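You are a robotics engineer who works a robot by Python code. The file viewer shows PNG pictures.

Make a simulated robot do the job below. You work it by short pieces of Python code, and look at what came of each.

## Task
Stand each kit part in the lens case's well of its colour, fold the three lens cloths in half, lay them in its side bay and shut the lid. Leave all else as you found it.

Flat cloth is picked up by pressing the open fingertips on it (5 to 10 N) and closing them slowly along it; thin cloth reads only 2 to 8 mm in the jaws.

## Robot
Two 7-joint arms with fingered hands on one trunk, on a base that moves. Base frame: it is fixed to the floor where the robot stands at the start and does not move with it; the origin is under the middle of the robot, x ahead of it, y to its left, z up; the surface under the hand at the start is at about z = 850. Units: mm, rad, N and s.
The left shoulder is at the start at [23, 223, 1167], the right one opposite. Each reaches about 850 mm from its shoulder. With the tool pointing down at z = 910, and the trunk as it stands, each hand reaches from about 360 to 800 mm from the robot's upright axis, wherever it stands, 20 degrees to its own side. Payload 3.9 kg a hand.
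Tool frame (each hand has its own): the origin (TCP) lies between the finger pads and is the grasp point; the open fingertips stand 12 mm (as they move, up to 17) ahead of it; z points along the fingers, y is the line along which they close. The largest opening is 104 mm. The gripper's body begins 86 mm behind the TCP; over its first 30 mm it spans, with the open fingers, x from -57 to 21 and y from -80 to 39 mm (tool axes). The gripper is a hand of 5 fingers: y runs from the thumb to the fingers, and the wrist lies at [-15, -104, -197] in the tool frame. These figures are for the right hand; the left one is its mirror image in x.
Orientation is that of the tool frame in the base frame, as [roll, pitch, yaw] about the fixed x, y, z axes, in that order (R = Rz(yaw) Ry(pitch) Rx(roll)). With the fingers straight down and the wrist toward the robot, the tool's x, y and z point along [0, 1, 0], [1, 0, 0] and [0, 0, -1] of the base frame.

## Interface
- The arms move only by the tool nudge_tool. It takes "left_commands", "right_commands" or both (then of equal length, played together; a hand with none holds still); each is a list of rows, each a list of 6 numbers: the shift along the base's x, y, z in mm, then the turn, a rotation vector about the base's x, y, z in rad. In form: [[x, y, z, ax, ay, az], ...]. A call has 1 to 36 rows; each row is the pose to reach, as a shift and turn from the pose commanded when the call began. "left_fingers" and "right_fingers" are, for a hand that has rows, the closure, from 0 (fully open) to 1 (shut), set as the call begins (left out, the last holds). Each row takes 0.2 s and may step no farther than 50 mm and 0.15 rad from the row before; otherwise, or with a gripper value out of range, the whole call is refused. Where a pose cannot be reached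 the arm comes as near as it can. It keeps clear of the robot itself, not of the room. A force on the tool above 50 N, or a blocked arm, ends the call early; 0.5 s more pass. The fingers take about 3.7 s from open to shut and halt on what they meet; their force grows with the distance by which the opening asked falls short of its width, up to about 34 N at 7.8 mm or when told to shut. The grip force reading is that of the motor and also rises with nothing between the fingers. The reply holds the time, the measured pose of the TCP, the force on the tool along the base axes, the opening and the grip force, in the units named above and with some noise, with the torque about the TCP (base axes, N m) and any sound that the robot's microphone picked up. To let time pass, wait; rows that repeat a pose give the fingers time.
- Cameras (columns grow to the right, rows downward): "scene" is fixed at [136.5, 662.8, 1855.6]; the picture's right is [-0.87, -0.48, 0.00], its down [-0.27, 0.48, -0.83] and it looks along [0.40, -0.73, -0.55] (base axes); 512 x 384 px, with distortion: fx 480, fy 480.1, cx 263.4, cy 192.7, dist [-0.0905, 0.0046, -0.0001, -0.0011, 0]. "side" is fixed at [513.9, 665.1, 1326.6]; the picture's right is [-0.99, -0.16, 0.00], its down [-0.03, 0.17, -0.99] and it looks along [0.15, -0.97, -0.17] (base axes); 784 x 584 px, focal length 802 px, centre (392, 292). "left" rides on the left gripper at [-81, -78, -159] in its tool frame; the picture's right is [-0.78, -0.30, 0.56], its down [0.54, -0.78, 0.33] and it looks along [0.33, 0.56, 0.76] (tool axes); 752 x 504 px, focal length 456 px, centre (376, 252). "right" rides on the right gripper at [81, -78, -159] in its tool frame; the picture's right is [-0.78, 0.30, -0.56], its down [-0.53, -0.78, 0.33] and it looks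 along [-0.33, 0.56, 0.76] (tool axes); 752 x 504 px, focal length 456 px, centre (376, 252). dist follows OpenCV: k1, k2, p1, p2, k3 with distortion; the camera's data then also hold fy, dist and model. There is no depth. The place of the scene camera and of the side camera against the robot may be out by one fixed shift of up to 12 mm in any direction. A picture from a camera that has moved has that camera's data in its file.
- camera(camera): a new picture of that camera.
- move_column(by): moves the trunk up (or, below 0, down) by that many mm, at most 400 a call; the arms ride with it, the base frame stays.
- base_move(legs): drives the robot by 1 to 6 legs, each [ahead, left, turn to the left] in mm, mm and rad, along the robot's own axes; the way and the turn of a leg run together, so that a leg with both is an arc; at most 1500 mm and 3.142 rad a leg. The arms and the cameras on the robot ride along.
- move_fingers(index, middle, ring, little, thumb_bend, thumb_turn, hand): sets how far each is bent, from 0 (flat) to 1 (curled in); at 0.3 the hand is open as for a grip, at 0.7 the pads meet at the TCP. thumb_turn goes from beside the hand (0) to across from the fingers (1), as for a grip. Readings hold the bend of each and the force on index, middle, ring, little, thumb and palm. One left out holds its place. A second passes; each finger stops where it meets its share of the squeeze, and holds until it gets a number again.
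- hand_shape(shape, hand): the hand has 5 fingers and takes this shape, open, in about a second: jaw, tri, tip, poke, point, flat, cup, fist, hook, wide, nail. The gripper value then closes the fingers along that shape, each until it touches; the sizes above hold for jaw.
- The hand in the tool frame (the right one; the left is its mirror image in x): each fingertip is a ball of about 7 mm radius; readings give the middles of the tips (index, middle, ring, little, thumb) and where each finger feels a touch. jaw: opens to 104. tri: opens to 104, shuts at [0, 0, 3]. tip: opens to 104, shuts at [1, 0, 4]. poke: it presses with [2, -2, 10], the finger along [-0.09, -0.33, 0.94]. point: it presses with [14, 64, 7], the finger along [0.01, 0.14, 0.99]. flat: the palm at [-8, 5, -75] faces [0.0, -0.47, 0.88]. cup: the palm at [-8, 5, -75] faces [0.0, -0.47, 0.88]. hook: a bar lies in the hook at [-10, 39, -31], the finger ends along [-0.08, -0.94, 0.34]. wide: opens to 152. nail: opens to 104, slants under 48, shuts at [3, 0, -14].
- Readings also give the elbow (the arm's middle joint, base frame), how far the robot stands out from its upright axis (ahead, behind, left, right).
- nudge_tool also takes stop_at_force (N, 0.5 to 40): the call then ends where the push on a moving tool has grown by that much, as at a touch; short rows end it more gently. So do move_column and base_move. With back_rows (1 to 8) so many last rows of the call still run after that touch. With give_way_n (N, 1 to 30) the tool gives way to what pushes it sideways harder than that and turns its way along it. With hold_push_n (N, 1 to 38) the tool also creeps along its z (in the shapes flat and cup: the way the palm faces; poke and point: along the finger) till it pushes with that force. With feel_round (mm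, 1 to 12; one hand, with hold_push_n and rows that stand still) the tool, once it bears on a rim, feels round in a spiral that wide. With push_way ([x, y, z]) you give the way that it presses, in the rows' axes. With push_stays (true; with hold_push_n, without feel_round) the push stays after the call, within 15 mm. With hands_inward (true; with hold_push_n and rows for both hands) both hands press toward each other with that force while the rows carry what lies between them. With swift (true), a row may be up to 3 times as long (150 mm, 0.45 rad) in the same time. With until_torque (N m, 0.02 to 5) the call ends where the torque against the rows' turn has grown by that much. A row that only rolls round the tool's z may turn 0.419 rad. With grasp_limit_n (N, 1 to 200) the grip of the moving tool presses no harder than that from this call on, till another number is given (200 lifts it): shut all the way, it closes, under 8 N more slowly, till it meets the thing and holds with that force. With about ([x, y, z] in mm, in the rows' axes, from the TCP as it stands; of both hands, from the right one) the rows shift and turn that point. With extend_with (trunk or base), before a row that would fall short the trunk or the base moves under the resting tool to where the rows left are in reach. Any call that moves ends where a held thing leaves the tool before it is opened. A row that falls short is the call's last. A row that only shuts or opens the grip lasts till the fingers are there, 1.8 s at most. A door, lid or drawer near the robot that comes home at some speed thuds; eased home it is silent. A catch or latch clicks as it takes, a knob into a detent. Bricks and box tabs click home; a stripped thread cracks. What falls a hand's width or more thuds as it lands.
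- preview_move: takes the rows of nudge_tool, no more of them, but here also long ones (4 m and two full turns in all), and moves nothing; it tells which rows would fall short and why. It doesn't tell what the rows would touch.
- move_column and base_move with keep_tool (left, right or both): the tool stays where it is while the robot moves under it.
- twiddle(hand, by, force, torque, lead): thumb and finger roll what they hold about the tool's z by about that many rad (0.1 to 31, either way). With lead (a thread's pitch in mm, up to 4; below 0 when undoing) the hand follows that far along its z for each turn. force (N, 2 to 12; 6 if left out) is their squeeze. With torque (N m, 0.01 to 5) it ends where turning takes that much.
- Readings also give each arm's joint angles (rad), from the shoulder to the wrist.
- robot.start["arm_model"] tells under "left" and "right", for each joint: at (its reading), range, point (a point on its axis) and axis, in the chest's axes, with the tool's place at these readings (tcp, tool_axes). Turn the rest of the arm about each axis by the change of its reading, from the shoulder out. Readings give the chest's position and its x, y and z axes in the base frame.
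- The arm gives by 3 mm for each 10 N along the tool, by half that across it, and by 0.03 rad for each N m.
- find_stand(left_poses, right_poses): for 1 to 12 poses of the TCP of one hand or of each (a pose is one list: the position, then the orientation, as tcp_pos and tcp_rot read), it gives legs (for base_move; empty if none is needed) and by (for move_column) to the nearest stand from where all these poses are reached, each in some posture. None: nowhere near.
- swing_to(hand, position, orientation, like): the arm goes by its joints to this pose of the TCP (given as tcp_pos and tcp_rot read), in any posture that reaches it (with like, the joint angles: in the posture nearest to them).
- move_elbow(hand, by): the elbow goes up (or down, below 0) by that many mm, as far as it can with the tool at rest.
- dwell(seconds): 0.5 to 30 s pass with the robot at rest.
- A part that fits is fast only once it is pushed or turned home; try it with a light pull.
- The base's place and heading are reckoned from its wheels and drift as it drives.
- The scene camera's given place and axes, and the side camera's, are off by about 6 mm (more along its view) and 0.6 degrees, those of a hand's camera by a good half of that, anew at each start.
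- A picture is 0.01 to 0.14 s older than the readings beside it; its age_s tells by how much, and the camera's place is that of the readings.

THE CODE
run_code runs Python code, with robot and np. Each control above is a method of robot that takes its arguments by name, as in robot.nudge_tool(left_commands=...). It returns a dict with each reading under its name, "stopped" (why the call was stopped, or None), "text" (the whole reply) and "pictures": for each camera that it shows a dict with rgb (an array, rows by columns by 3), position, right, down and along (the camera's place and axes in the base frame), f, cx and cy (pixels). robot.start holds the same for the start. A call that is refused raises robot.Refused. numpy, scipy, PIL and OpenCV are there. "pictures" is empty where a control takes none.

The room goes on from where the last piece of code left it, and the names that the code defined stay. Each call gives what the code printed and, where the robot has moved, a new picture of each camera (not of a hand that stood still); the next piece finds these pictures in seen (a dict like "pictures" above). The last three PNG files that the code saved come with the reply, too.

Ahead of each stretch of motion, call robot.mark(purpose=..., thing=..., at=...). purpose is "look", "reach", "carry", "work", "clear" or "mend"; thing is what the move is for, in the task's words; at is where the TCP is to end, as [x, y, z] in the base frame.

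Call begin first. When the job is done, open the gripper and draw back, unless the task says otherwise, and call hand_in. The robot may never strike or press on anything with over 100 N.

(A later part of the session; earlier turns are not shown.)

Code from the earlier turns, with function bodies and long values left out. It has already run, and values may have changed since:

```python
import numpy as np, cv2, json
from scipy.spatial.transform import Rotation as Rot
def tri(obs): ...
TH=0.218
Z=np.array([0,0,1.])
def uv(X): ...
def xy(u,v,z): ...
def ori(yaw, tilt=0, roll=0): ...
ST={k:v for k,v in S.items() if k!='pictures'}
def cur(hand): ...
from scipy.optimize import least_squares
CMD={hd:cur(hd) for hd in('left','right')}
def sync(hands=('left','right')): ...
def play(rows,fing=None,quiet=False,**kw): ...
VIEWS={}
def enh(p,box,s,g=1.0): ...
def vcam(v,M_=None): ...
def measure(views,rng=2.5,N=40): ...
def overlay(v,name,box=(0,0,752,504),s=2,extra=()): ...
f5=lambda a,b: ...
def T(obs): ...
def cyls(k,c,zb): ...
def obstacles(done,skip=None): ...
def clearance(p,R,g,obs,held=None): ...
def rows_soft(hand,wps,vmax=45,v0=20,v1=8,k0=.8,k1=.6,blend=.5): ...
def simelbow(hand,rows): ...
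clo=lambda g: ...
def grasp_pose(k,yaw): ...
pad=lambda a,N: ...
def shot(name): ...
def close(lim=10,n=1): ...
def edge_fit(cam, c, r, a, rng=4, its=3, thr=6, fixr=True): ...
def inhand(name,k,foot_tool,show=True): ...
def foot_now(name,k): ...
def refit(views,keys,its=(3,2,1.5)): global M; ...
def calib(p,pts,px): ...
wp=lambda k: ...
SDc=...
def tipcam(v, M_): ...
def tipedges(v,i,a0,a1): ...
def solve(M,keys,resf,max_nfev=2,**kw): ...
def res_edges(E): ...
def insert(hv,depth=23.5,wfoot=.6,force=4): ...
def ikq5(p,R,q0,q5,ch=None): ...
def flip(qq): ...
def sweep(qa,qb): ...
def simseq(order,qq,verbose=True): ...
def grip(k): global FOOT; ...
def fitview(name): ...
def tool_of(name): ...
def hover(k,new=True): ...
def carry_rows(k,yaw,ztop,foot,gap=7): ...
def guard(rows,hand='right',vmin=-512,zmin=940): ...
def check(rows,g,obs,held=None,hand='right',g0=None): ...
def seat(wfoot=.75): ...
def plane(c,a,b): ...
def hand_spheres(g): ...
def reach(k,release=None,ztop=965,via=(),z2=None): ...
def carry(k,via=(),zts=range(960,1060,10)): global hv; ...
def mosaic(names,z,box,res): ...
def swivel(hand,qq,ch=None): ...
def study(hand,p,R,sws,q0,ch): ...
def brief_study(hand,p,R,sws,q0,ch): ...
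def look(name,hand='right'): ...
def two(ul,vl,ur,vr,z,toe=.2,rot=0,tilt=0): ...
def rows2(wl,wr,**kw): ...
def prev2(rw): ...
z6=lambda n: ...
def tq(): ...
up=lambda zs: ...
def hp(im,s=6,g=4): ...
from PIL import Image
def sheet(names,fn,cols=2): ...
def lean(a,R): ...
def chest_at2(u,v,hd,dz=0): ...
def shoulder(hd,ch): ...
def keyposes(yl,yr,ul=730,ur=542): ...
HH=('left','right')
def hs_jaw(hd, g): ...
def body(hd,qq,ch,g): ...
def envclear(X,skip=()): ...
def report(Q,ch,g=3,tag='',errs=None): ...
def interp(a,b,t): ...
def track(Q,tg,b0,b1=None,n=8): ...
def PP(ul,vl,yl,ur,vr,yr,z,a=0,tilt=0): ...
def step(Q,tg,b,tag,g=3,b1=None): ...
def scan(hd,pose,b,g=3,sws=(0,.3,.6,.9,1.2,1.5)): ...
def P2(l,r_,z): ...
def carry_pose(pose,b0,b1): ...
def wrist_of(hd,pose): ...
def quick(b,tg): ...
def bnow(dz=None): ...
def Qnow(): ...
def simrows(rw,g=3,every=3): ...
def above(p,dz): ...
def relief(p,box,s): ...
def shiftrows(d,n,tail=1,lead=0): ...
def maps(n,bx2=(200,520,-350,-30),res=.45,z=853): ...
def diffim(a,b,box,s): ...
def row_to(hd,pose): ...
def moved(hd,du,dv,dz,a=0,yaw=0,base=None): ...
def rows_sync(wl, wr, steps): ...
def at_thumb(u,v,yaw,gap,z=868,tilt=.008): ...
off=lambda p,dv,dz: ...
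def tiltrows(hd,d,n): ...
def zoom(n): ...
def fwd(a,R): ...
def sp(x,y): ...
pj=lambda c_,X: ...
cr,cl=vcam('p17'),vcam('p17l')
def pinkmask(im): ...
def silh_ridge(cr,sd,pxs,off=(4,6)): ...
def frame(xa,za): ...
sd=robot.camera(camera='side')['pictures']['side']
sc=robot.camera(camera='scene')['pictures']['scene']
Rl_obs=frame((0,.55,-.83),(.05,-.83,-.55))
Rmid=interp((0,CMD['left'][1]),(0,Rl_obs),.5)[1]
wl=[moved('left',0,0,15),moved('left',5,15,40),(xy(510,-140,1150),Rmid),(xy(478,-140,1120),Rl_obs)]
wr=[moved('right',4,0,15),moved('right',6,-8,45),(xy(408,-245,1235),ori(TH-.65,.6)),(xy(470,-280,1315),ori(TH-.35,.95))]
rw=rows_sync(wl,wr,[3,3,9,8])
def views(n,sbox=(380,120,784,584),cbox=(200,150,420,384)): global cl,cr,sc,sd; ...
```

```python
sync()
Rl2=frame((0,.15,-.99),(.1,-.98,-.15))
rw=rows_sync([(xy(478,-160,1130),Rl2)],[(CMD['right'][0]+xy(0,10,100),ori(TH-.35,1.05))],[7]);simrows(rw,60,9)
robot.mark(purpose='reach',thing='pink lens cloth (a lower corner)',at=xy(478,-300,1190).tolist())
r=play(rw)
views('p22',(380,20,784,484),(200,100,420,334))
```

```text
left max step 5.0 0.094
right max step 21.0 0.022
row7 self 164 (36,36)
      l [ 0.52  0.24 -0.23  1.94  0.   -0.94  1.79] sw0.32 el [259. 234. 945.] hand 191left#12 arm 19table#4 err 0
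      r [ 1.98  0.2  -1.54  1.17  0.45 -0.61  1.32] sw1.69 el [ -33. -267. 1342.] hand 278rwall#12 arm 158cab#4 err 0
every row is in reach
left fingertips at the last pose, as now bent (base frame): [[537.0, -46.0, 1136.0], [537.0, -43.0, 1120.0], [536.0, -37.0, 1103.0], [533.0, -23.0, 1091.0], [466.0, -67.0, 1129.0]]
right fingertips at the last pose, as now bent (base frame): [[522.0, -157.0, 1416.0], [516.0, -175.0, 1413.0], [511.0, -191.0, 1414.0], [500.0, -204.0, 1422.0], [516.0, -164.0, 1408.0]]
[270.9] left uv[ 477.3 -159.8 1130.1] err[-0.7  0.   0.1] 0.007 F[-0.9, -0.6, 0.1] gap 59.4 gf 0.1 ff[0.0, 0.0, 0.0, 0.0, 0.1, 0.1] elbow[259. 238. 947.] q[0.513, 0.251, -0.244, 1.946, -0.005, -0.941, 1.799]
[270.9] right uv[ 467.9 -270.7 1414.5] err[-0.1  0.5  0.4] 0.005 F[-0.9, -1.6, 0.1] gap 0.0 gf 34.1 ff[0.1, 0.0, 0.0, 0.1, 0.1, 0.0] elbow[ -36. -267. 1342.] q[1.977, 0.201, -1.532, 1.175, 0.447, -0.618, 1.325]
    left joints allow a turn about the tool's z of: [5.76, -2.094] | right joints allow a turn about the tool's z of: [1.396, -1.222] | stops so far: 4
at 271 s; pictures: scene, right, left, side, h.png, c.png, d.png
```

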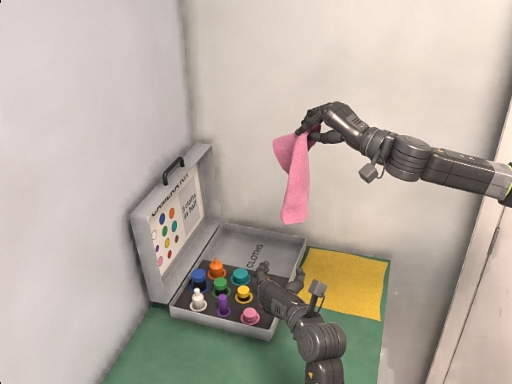

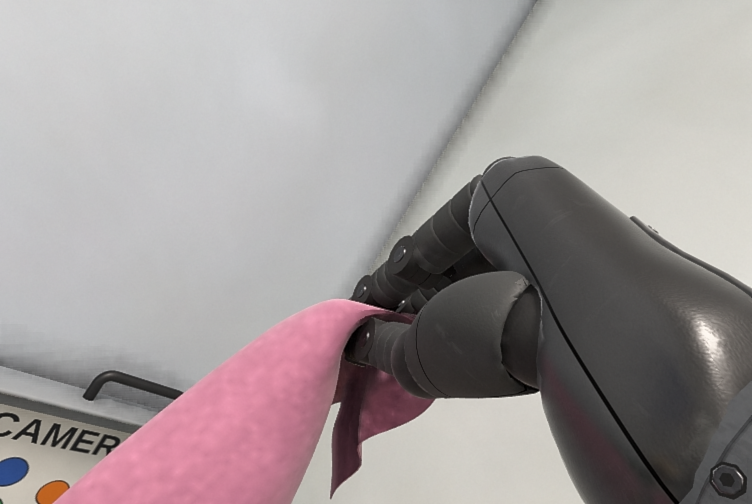

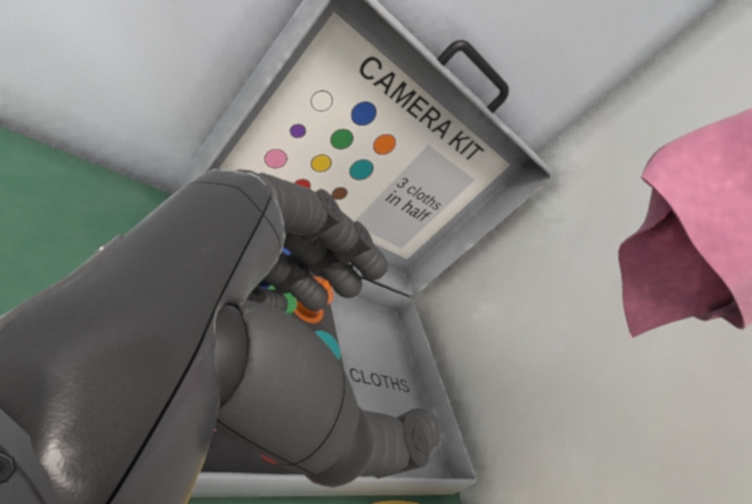

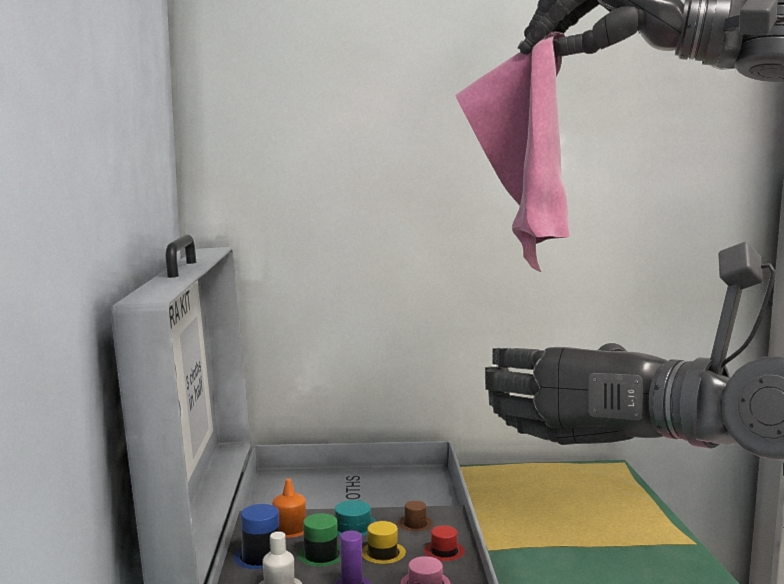

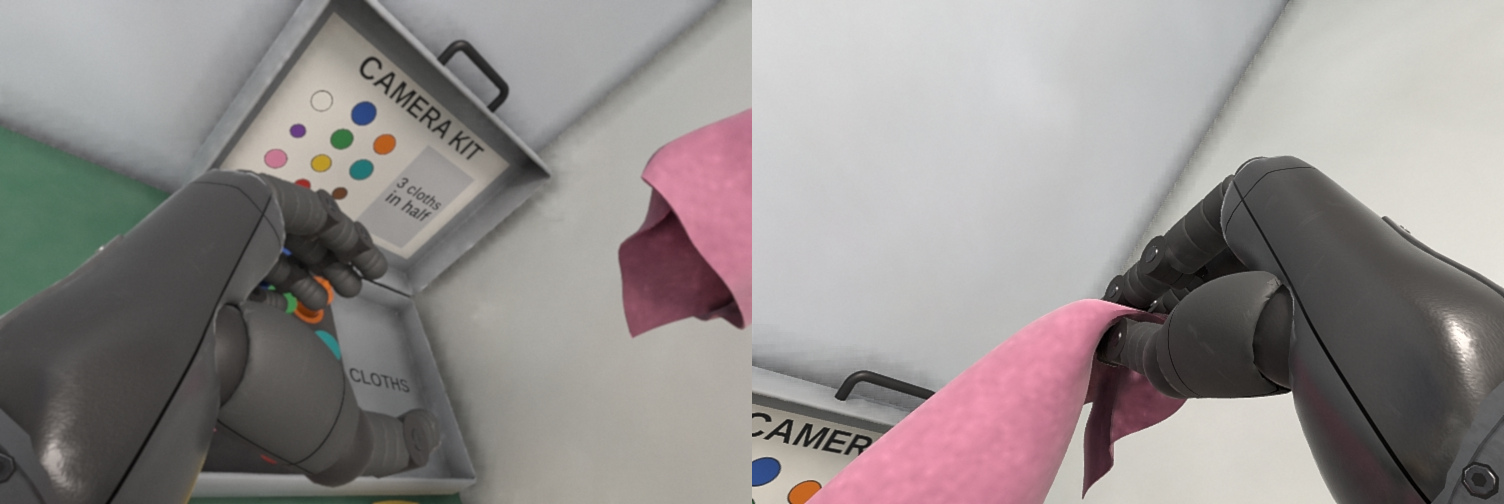

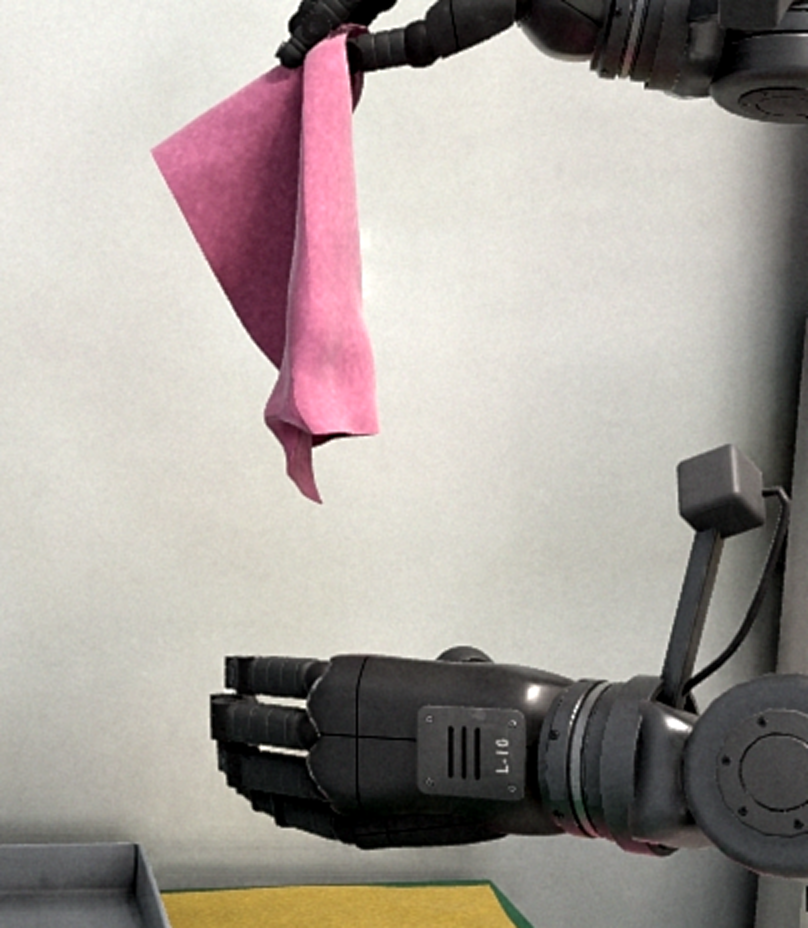

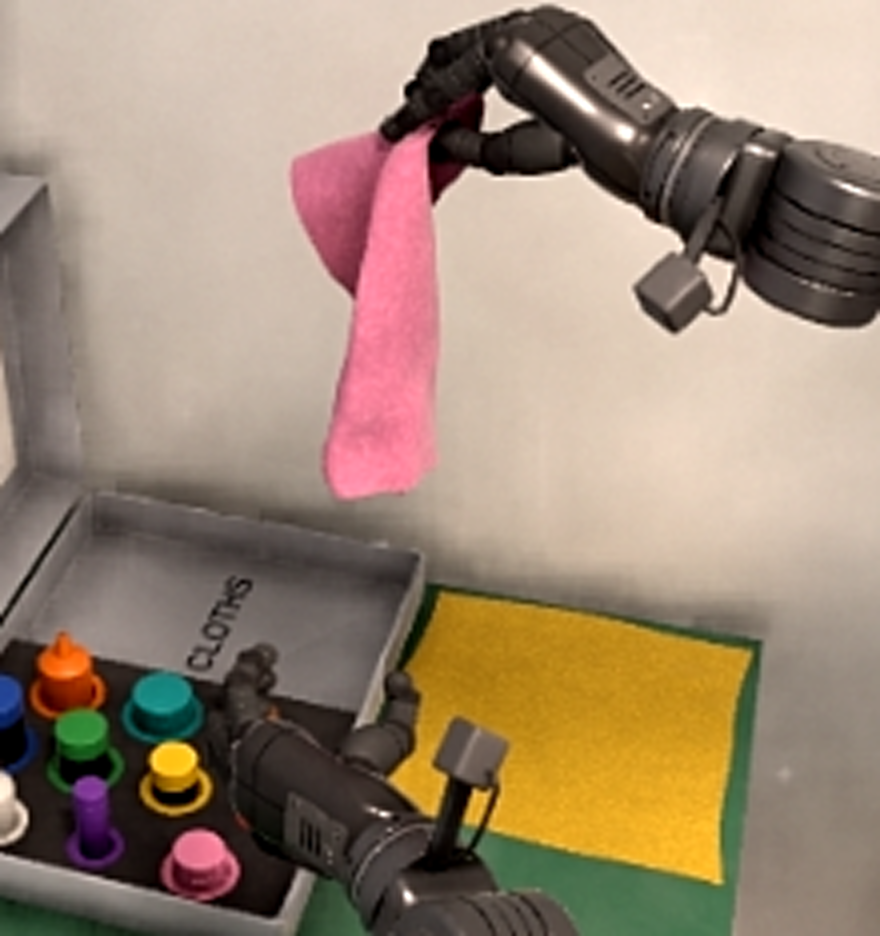

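```python
for hd in HH:
    p,R=cur(hd);ft=p+np.array(ST[hd+'_fingertips'])@R.T;print(hd,pj(SDc,ft).round(1))
im=np.ascontiguousarray(sd['rgb']).copy();big=cv2.resize(im[0:460,440:700],None,fx=2.4,fy=2.4,interpolation=cv2.INTER_CUBIC)
for hd in HH:
    p,R=cur(hd);ft=p+np.array(ST[hd+'_fingertips'])@R.T
    for a in pj(SDc,ft): cv2.circle(big,tuple(int(k) for k in (a-[440,0]+.5)*2.4),3,(0,255,0),-1)
Image.fromarray(np.hstack([big,cv2.resize(enh(cl,(590,120,752,380),1),(688,1104),interpolation=cv2.INTER_CUBIC)])).save('a.png')
for off in((0,0),(4,6)):
    print(off,T([(cl,633,337),(SDc,541-off[0],271-off[1])]),T([(cl,620,248),(SDc,524-off[0],256-off[1])]),T([(cl,643,176),(SDc,513-off[0],227-off[1])]),T([(cl,743,327),(SDc,569-off[0],237-off[1])]))
```

```text
left [[487.8 349.5]
 [488.7 369.8]
 [488.9 388.9]
 [492.9 406.9]
 [569.3 352.1]]
right [[505.7  38.3]
 [511.8  42.6]
 [517.   42.1]
 [528.1  35.9]
 [511.9  46.1]]
(0, 0) (array([ 450.6, -226.7, 1197.1]), [2.4, 2.4]) (array([ 473. , -200.1, 1216.1]), [2.2, 2.2]) (array([ 485.8, -189.9, 1241.2]), [1.2, 1.2]) (array([ 429.8, -203.8, 1230.6]), [1.1, 1.1])
(4, 6) (array([ 452.8, -233.9, 1199. ]), [0.5, 0.5]) (array([ 475.6, -206.2, 1218.3]), [0.5, 0.5]) (array([ 488.7, -195.5, 1243.8]), [3.5, 3.5]) (array([ 431.5, -213.2, 1232.9]), [1.2, 1.2])
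at 271 s; pictures: a.png
```

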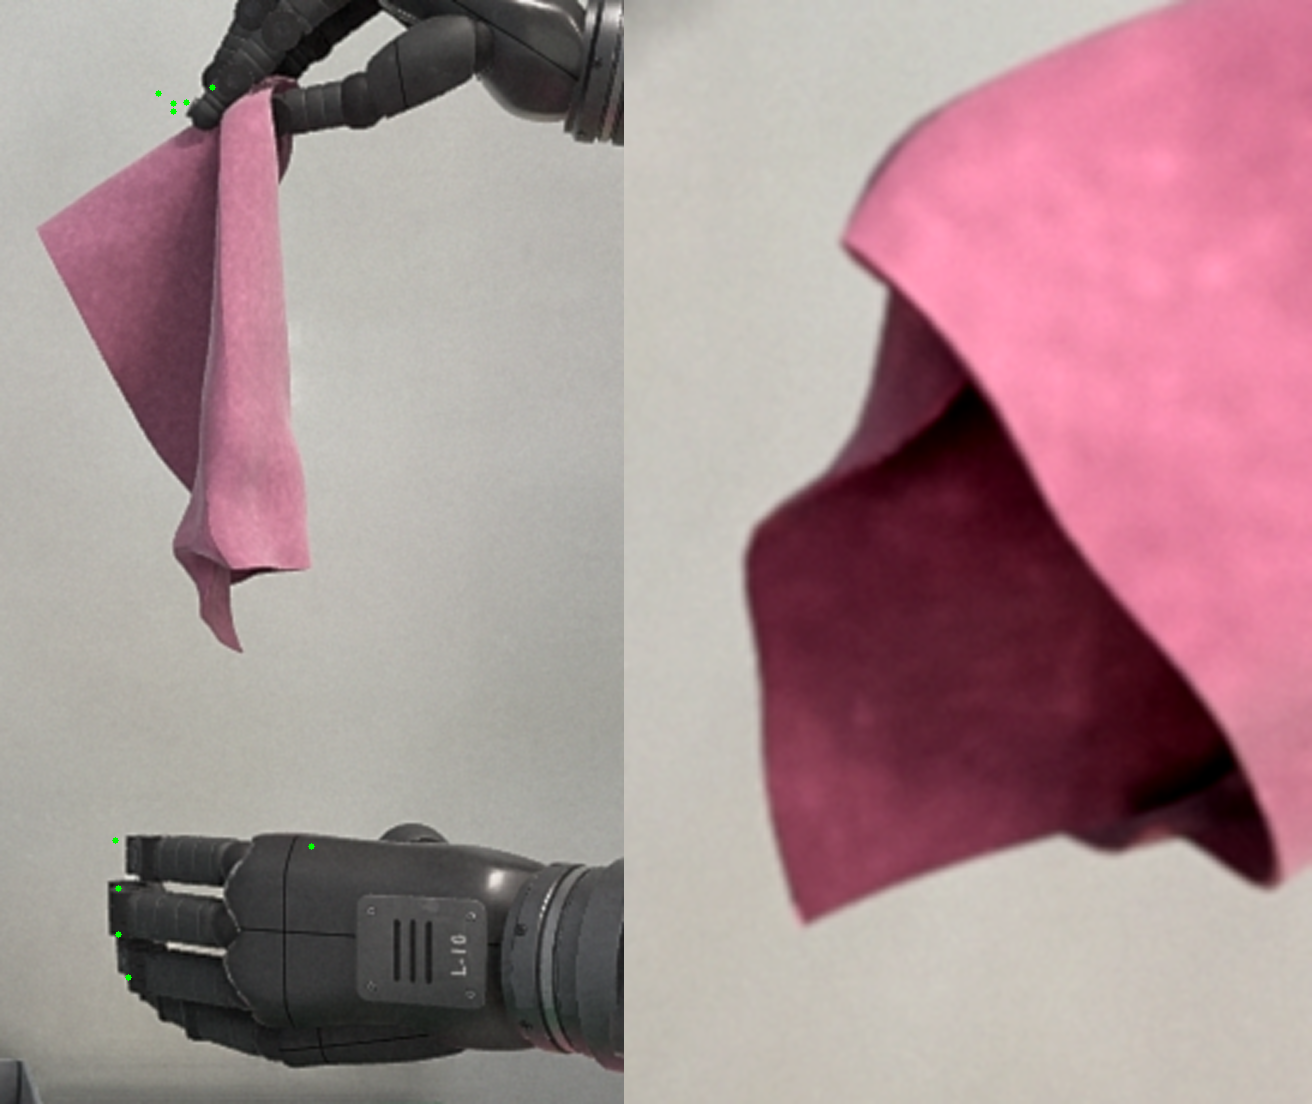

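```python
def tips(st,hd):
    p=np.array(st[hd+'_tcp_pos']);R=Rot.from_euler('xyz',st[hd+'_tcp_rot']).as_matrix();return p+np.array(st[hd+'_fingertips'])@R.T
S16,S18,S19,S20,S22=[VIEWS[n]['st'] for n in('p16','p18','p19','p20','p22')]
obs_sd=[(tips(S16,'right')[0],(699.8,483.6)),(tips(S16,'right')[4],(741.5,535.7)),(tips(S16,'left')[2],(559,296)),(tips(S18,'right')[4],(654.3,479)),(tips(S22,'right')[0],(525.4,46.7)),
 (tips(S20,'left')[2],(420+100/3,280+275/3)),(tips(S20,'left')[3],(420+60/3,280+238/3)),
 (xy(490,-576,853),(462,465.5)),(xy(241,-578,853),(625,462)),(xy(240,-328,853),(696,545))]
def camfit(c0,obs,w=(1/12,1/.012)):
    def mk(x):
        c_=dict(c0);Rr=Rot.from_rotvec(x[3:]).as_matrix();c_['position']=np.array(c0['position'])+x[:3]
        for k in('right','down','along'): c_[k]=Rr@np.array(c0[k])
        return c_
    X=np.array([o_[0] for o_ in obs]);px=np.array([o_[1] for o_ in obs])
    s_=least_squares(lambda x:np.r_[(pj(mk(x),X)-px).ravel()/1.5,x[:3]*w[0],x[3:]*w[1]],np.zeros(6),loss='soft_l1')
    print(s_.x.round(3),(pj(mk(s_.x),X)-px).round(1).tolist());return mk(s_.x)
print((pj(sd,np.array([o_[0] for o_ in obs_sd]))-np.array([o_[1] for o_ in obs_sd])).round().tolist())
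SDh=camfit(sd,obs_sd)
print(T([(cl,633,337),(SDh,541,271)]),T([(cl,620,248),(SDh,524,256)]),T([(cl,643,176),(SDh,513,227)]),T([(cl,743,327),(SDh,569,237)]))
```

```text
[[-13.0, 14.0], [-14.0, 10.0], [-13.0, 13.0], [-12.0, 12.0], [-11.0, 13.0], [-10.0, 8.0], [-12.0, 9.0], [-11.0, 11.0], [-9.0, 10.0], [-9.0, 10.0]]
[ 6.466 -1.15  -2.688  0.011 -0.003  0.005] [[-0.9, 3.1], [-0.3, -1.0], [-0.3, 2.0], [0.8, 0.5], [0.2, 0.1], [1.0, -2.1], [-0.9, -1.2], [-1.7, 1.4], [0.4, -0.1], [1.9, -1.3]]
(array([ 458.1, -250.4, 1196.6]), [0.6, 0.6]) (array([ 482.6, -220. , 1216.9]), [0.0, 0.0]) (array([ 496.8, -208.3, 1243.6]), [2.5, 2.5]) (array([ 436.3, -231.7, 1232.6]), [0.7, 0.7])
at 271 s; pictures: none, as the robot has not moved
```

```python
sync()
Rg=frame((-.1,-.15,-.98),(-.08,-.98,.15));pg=xy(468,-249,1212);print(uv(Rg.T).round(2))
rows=rows_soft('left',[(pg-55*Rg[:,2]-Z*6,Rg,25),(pg,Rg)],vmax=35,v0=20,v1=8)
simrows({'left':rows},60,4)
robot.mark(purpose='reach',thing='pink lens cloth (a lower corner)',at=pg.tolist())
r=play({'left':rows})
views('p23',(420,120,720,400),(230,120,380,300))
```

```text
[[-0.1  -0.15 -0.98]
 [ 0.99 -0.09 -0.09]
 [-0.08 -0.98  0.16]]
row3 self 161 (36,36)
      l [ 0.59  0.23 -0.22  1.86  0.18 -0.77  1.84] sw0.31 el [270. 218. 958.] hand 225left#15 arm 32table#4 err 0
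      r [ 1.98  0.2  -1.53  1.18  0.45 -0.62  1.32] sw1.69 el [ -33. -267. 1342.] hand 279rwall#12 arm 158cab#4 err 0
row7 self 123 (36,36)
      l [ 0.73  0.1  -0.25  1.66  0.16 -0.68  1.86] sw0.24 el [269. 160. 983.] hand 241purple#14 arm 57table#4 err 0
      r [ 1.98  0.2  -1.53  1.18  0.45 -0.62  1.32] sw1.69 el [ -33. -267. 1342.] hand 279rwall#12 arm 158cab#4 err 0
every row is in reach
left fingertips at the last pose, as now bent (base frame): [[549.0, -140.0, 1216.0], [547.0, -143.0, 1199.0], [547.0, -142.0, 1181.0], [545.0, -132.0, 1166.0], [474.0, -149.0, 1216.0]]
[273.3] left uv[ 467.9 -249.6 1212. ] err[ 0.  -0.6  0. ] 0.002 F[-1.0, -0.2, 0.2] gap 59.4 gf 0.1 ff[0.0, 0.1, 0.0, 0.1, 0.0, 0.0] elbow[297. 184. 997.] q[0.771, 0.22, -0.387, 1.663, 0.105, -0.665, 2.08]
    left joints allow a turn about the tool's z of: [5.934, -2.443] | stops so far: 4
at 273 s; pictures: scene, left, side, h.png, c.png, d.png
```

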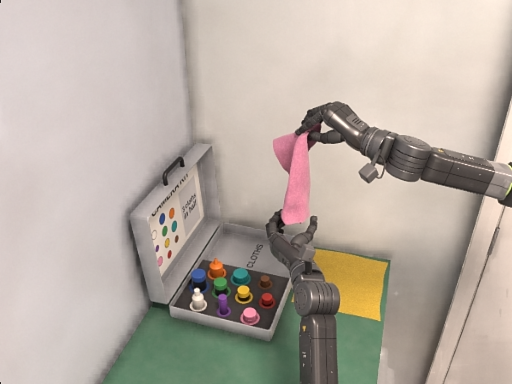

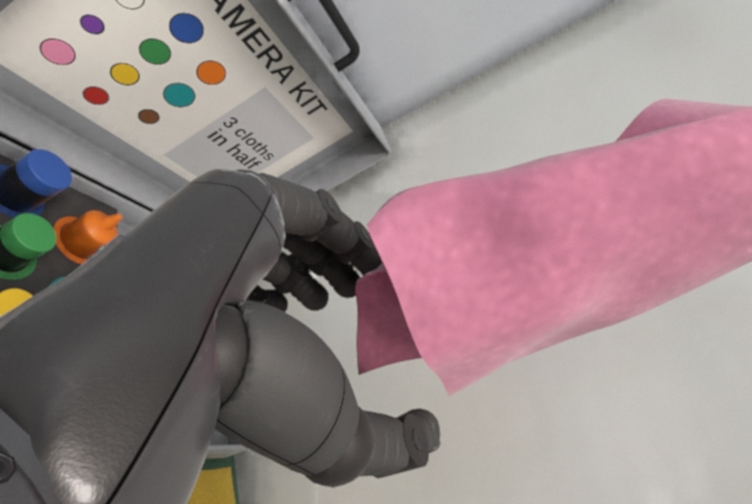

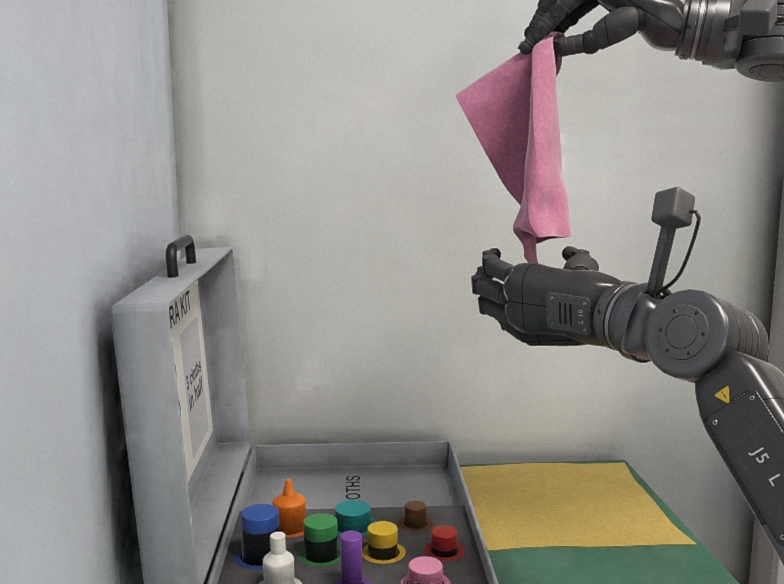

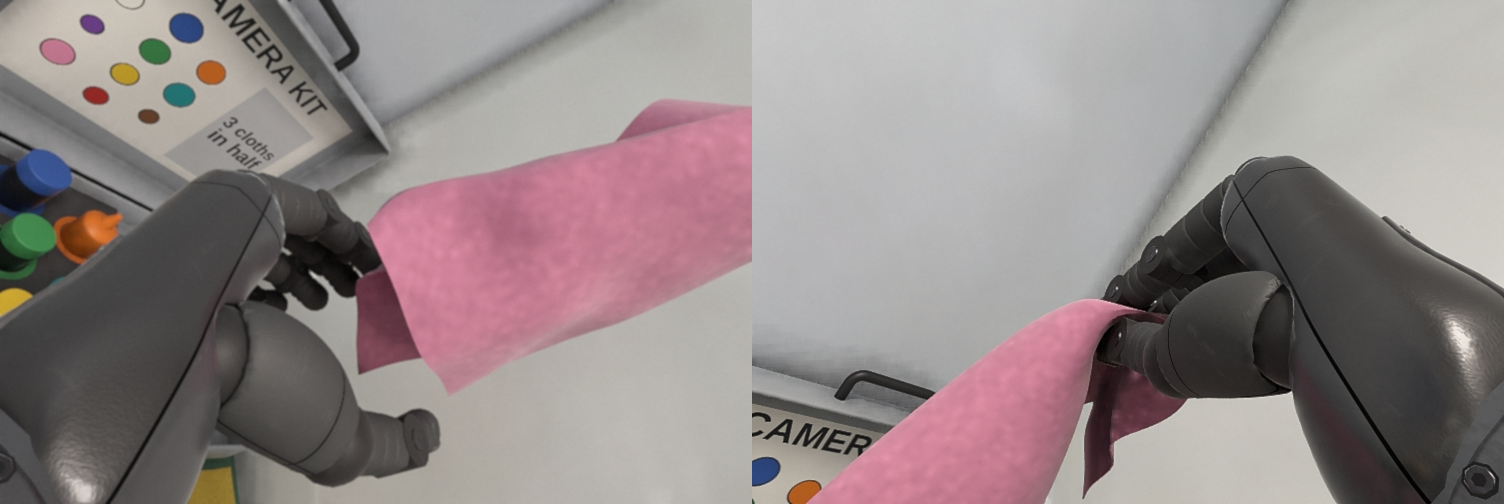

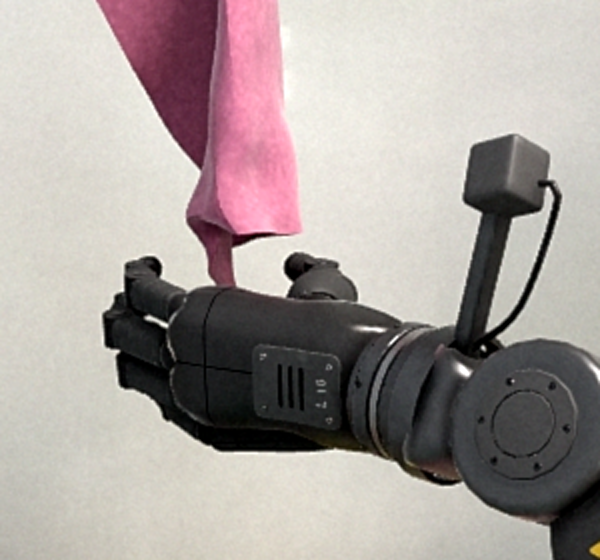

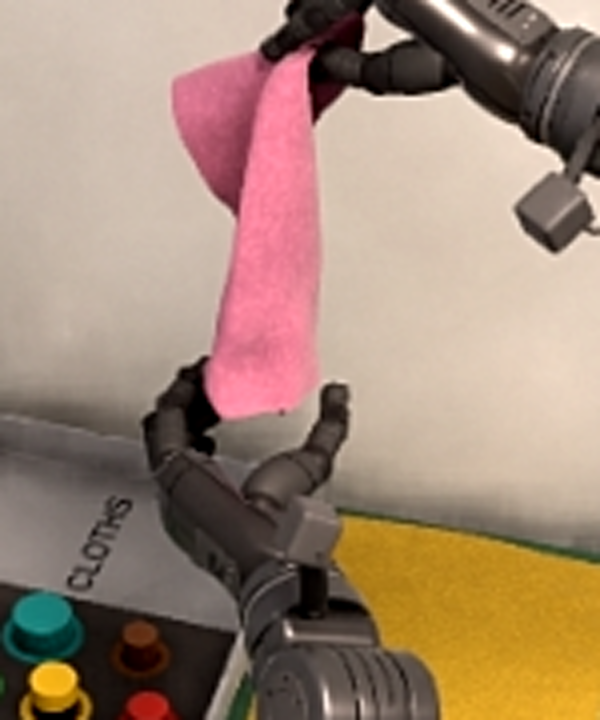

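```python
X,e=tri([(vcam('p22l'),633,337),(cl,359,374)]);p,R=cur('left');loc=R.T@(X-p);print(uv(X).round(),e,'in tool',loc.round())
X2,e=tri([(vcam('p22l'),620,248),(cl,357,283)]);print((R.T@(X2-p)).round(),e)
if 10<loc[0]<24 and abs(loc[2]-3)<9:
    robot.mark(purpose='work',thing='pink lens cloth (pinch the corner)',at=pg.tolist())
    r=play({'left':z6(4)},{'left':1});print(ST['left_fingertips'])
    views('p24',(420,120,720,400),(230,120,380,300))
```

```text
[ 458. -250. 1196.] [0.3, 0.3] in tool [17. -9. -2.]
[-11.  11. -29.] [0.5, 0.5]
[276.6] left uv[ 467.9 -249.6 1212.4] err[ 0.  -0.6  0.4] 0.002 F[-1.0, -0.2, 0.7] gap 0.0 gf 33.8 ff[0.1, 0.1, 0.0, 0.0, 0.1, 0.0] elbow[297. 184. 997.] q[0.771, 0.22, -0.387, 1.663, 0.106, -0.665, 2.079]
    left_mean force: [-1.05, -0.28, 0.26] | right_mean force: [-0.93, -1.35, 0.13] | left joints allow a turn about the tool's z of: [5.934, -2.443] | stops so far: 4
[[-6.5, 1.5, 4.3], [11.9, 1.8, 4.8], [27.9, 0.6, -0.1], [43.0, 2.3, -12.0], [5.0, -3.0, 2.2]]
at 278 s; pictures: scene, left, side, h.png, c.png, d.png
```

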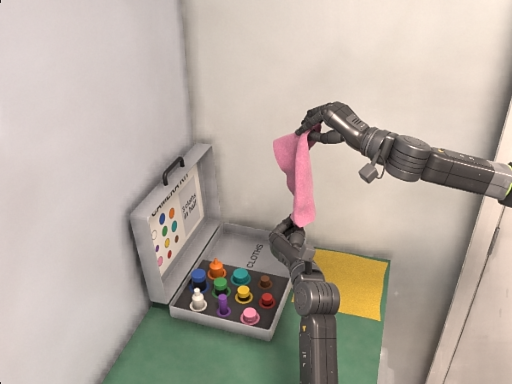

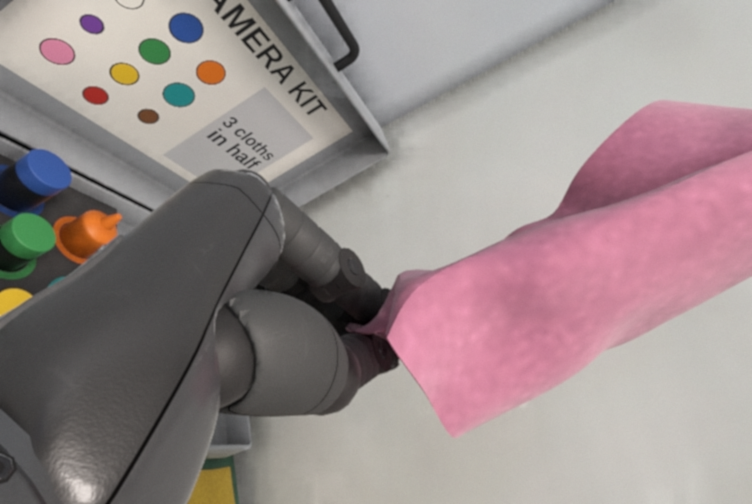

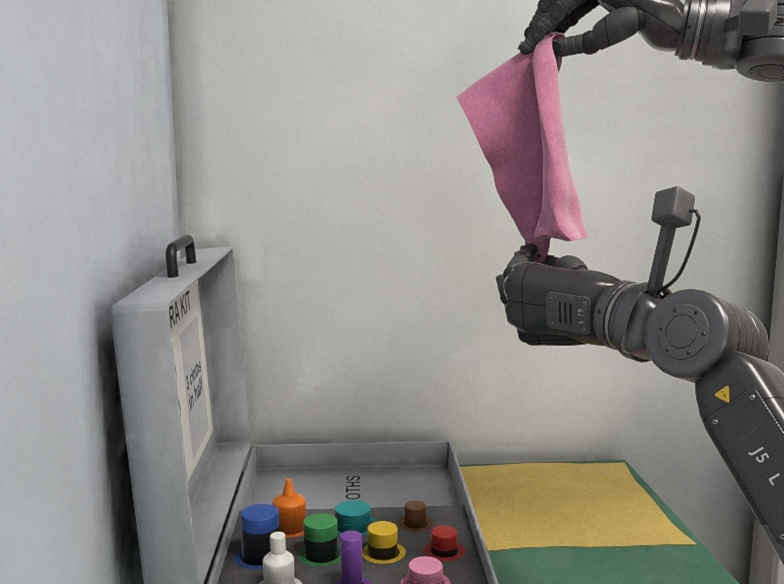

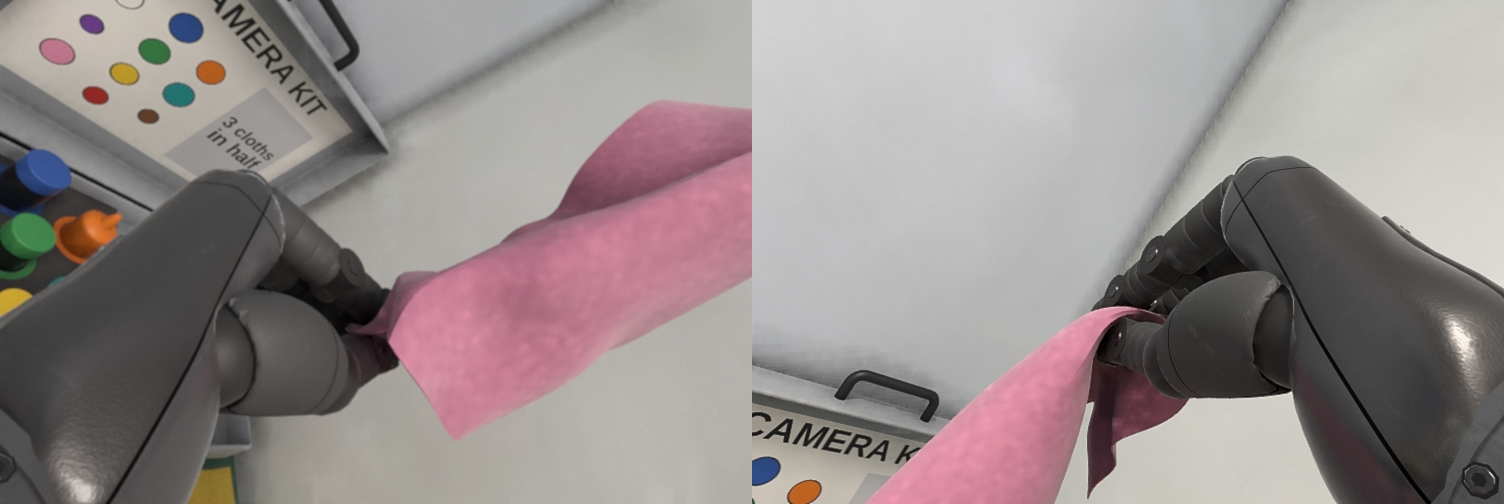

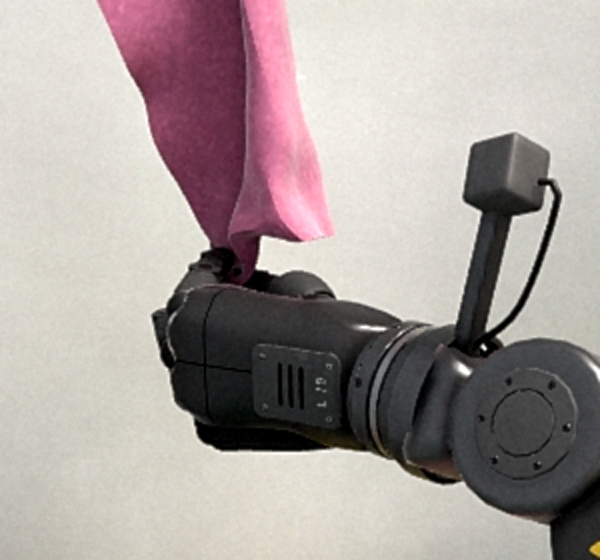

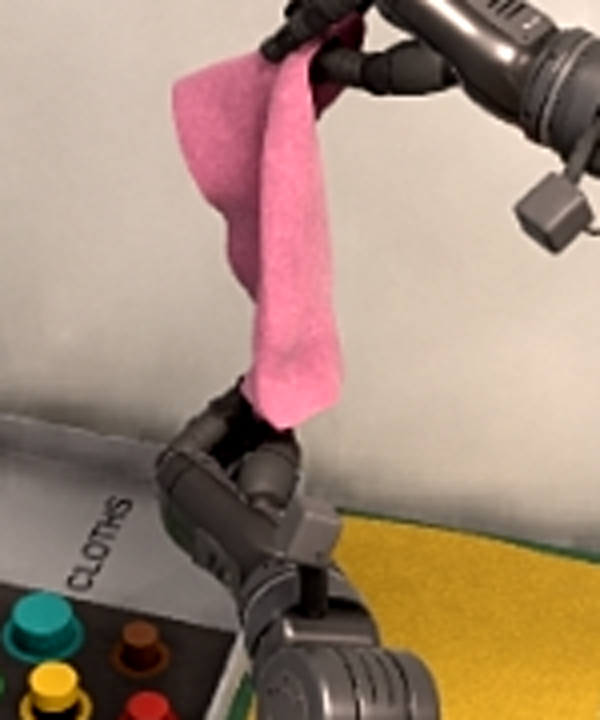

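```python
sync()
Rl1=fwd(.15,ori(TH-1.45,.15));Rm=interp((0,CMD['left'][1]),(0,Rl1),.5)[1]
Rr1=ori(TH-.6,.65)
wl=[(xy(510,-215,1215),Rm),(xy(515,-190,1245),Rl1)]
wr=[(xy(405,-275,1345),ori(TH-.45,.85)),(xy(350,-255,1235),Rr1)]
rw=rows_sync(wl,wr,[11,11]);simrows(rw,3,3)
print(np.linalg.norm((CMD['left'][0]+rw['left'][:,:3])-(CMD['right'][0]+rw['right'][:,:3]),axis=1).round())
```

```text
left max step 7.0 0.131
right max step 15.0 0.03
row1 self 122 (36,36)
      l [ 0.78  0.23 -0.4   1.66  0.12 -0.66  2.07] sw0.44 el [302. 186. 998.] hand 243near#22 arm 72table#4 err 0
      r [ 1.97  0.21 -1.53  1.18  0.45 -0.62  1.33] sw1.68 el [ -34. -268. 1342.] hand 282rwall#12 arm 157cab#4 err 0
row4 self 122 (36,36)
      l [ 0.89  0.42 -0.53  1.62  0.37 -0.6   1.91] sw0.67 el [ 348.  222. 1036.] hand 252purple#15 arm 110table#4 err 0
      r [ 1.98  0.25 -1.55  1.26  0.49 -0.67  1.32] sw1.70 el [ -45. -275. 1343.] hand 280rwall#12 arm 150cab#4 err 0
row7 self 125 (36,36)
      l [ 1.14  0.65 -0.82  1.51  0.87 -0.49  1.47] sw1.00 el [ 394.  263. 1113.] hand 237lidtop#15 arm 190table#4 err 0
      r [ 1.99  0.3  -1.57  1.36  0.55 -0.76  1.31] sw1.72 el [ -61. -285. 1345.] hand 278rwall#12 arm 140cab#4 err 0
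row10 self 124 (36,36)
      l [ 1.32  0.69 -0.93  1.37  1.34 -0.62  0.8 ] sw1.07 el [ 406.  264. 1158.] hand 219lidtop#15 arm 234table#4 err 0
      r [ 2.    0.35 -1.59  1.47  0.6  -0.86  1.31] sw1.73 el [ -75. -293. 1345.] hand 278rwall#12 arm 132cab#4 err 0
row13 self 112 (36,36)
      l [ 1.44  0.65 -0.96  1.26  1.47 -0.82  0.42] sw1.06 el [ 408.  248. 1188.] hand 224lidtop#15 arm 263table#4 err 0
      r [ 2.    0.38 -1.6   1.56  0.62 -0.95  1.34] sw1.75 el [ -83. -299. 1342.] hand 282rwall#12 arm 126cab#4 err 0
row16 self 97 (36,36)
      l [ 1.59  0.58 -1.02  1.13  1.49 -1.05  0.1 ] sw1.09 el [ 404.  223. 1229.] hand 241lidtop#13 arm 303table#4 err 0
      r [ 1.98  0.4  -1.63  1.67  0.62 -1.07  1.4 ] sw1.77 el [ -87. -303. 1336.] hand 290rwall#12 arm 122cab#4 err 0
row19 self 91 (36,36)
      l [ 1.71  0.5  -1.09  1.03  1.45 -1.21 -0.14] sw1.13 el [ 395.  200. 1263.] hand 249lidtop#12 arm 323table#7 err 0
      r [ 1.96  0.41 -1.65  1.75  0.62 -1.17  1.45] sw1.78 el [ -87. -306. 1329.] hand 297rwall#12 arm 119cab#4 err 0
row22 self 91 (36,36)
      l [ 1.75  0.47 -1.13  0.99  1.43 -1.26 -0.24] sw1.16 el [ 390.  190. 1276.] hand 252lidtop#12 arm 327table#7 err 0
      r [ 1.95  0.41 -1.66  1.78  0.63 -1.21  1.48] sw1.79 el [ -86. -307. 1326.] hand 301rwall#12 arm 118cab#4 err 0
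every row is in reach
left fingertips at the last pose, as now bent (base frame): [[539.0, -77.0, 1240.0], [558.0, -71.0, 1242.0], [570.0, -64.0, 1249.0], [583.0, -60.0, 1263.0], [547.0, -69.0, 1243.0]]
right fingertips at the last pose, as now bent (base frame): [[405.0, -169.0, 1234.0], [394.0, -185.0, 1233.0], [386.0, -199.0, 1235.0], [375.0, -211.0, 1246.0], [395.0, -174.0, 1229.0]]
[202. 199. 196. 192. 188. 185. 182. 181. 180. 179. 178. 175. 171. 168. 165. 164. 165. 168. 171. 174. 177. 178.]
at 278 s; pictures: scene, side
```

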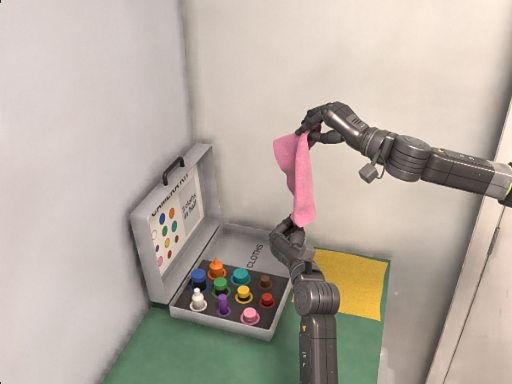

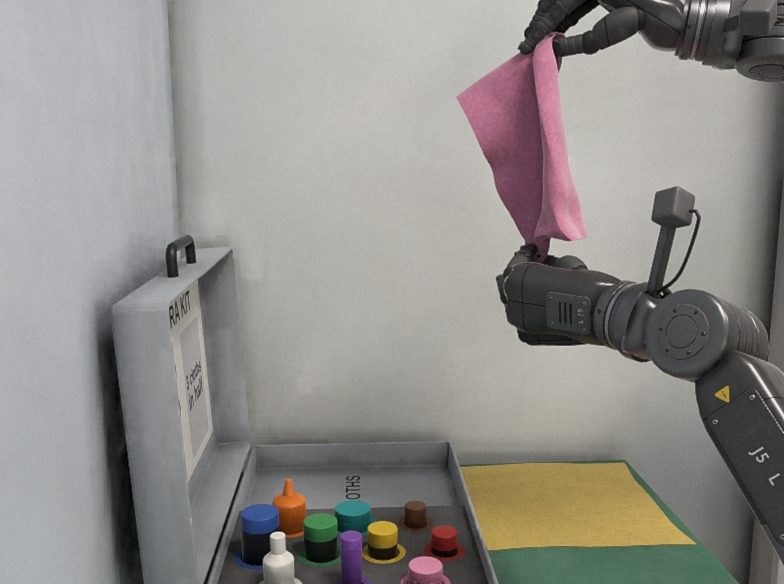

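```python
rw=rows_sync(wl,wr,[10,10])
robot.mark(purpose='carry',thing='pink lens cloth (pass it to the left hand)',at=wl[-1][0].tolist())
r=play(rw)
views('p25',(380,120,784,584),(200,150,420,384))
```

```text
left max step 8.0 0.144
right max step 17.0 0.033
[282.3] left uv[ 515.2 -190.  1244.7] err[ 0.2  0.  -0.3] 0.004 F[-0.2, -0.4, -0.3] gap 0.0 gf 34.6 ff[0.0, 0.0, 0.2, 0.1, 0.0, 0.0] elbow[ 387.  197. 1288.] q[1.796, 0.483, -1.223, 0.991, 1.511, -1.223, -0.241]
[282.3] right uv[ 349.6 -255.  1234.7] err[-0.4 -0.  -0.3] 0.002 F[0.0, -1.0, 0.3] gap 0.0 gf 34.3 ff[0.0, 0.1, 0.1, 0.0, 0.0, 0.0] elbow[ -89. -308. 1324.] q[1.937, 0.41, -1.648, 1.782, 0.618, -1.216, 1.471]
    left joints allow a turn about the tool's z of: [0.524, -2.094] | right joints allow a turn about the tool's z of: [2.269, -0.873] | stops so far: 4
at 283 s; pictures: scene, right, left, side, h.png, c.png, d.png
```

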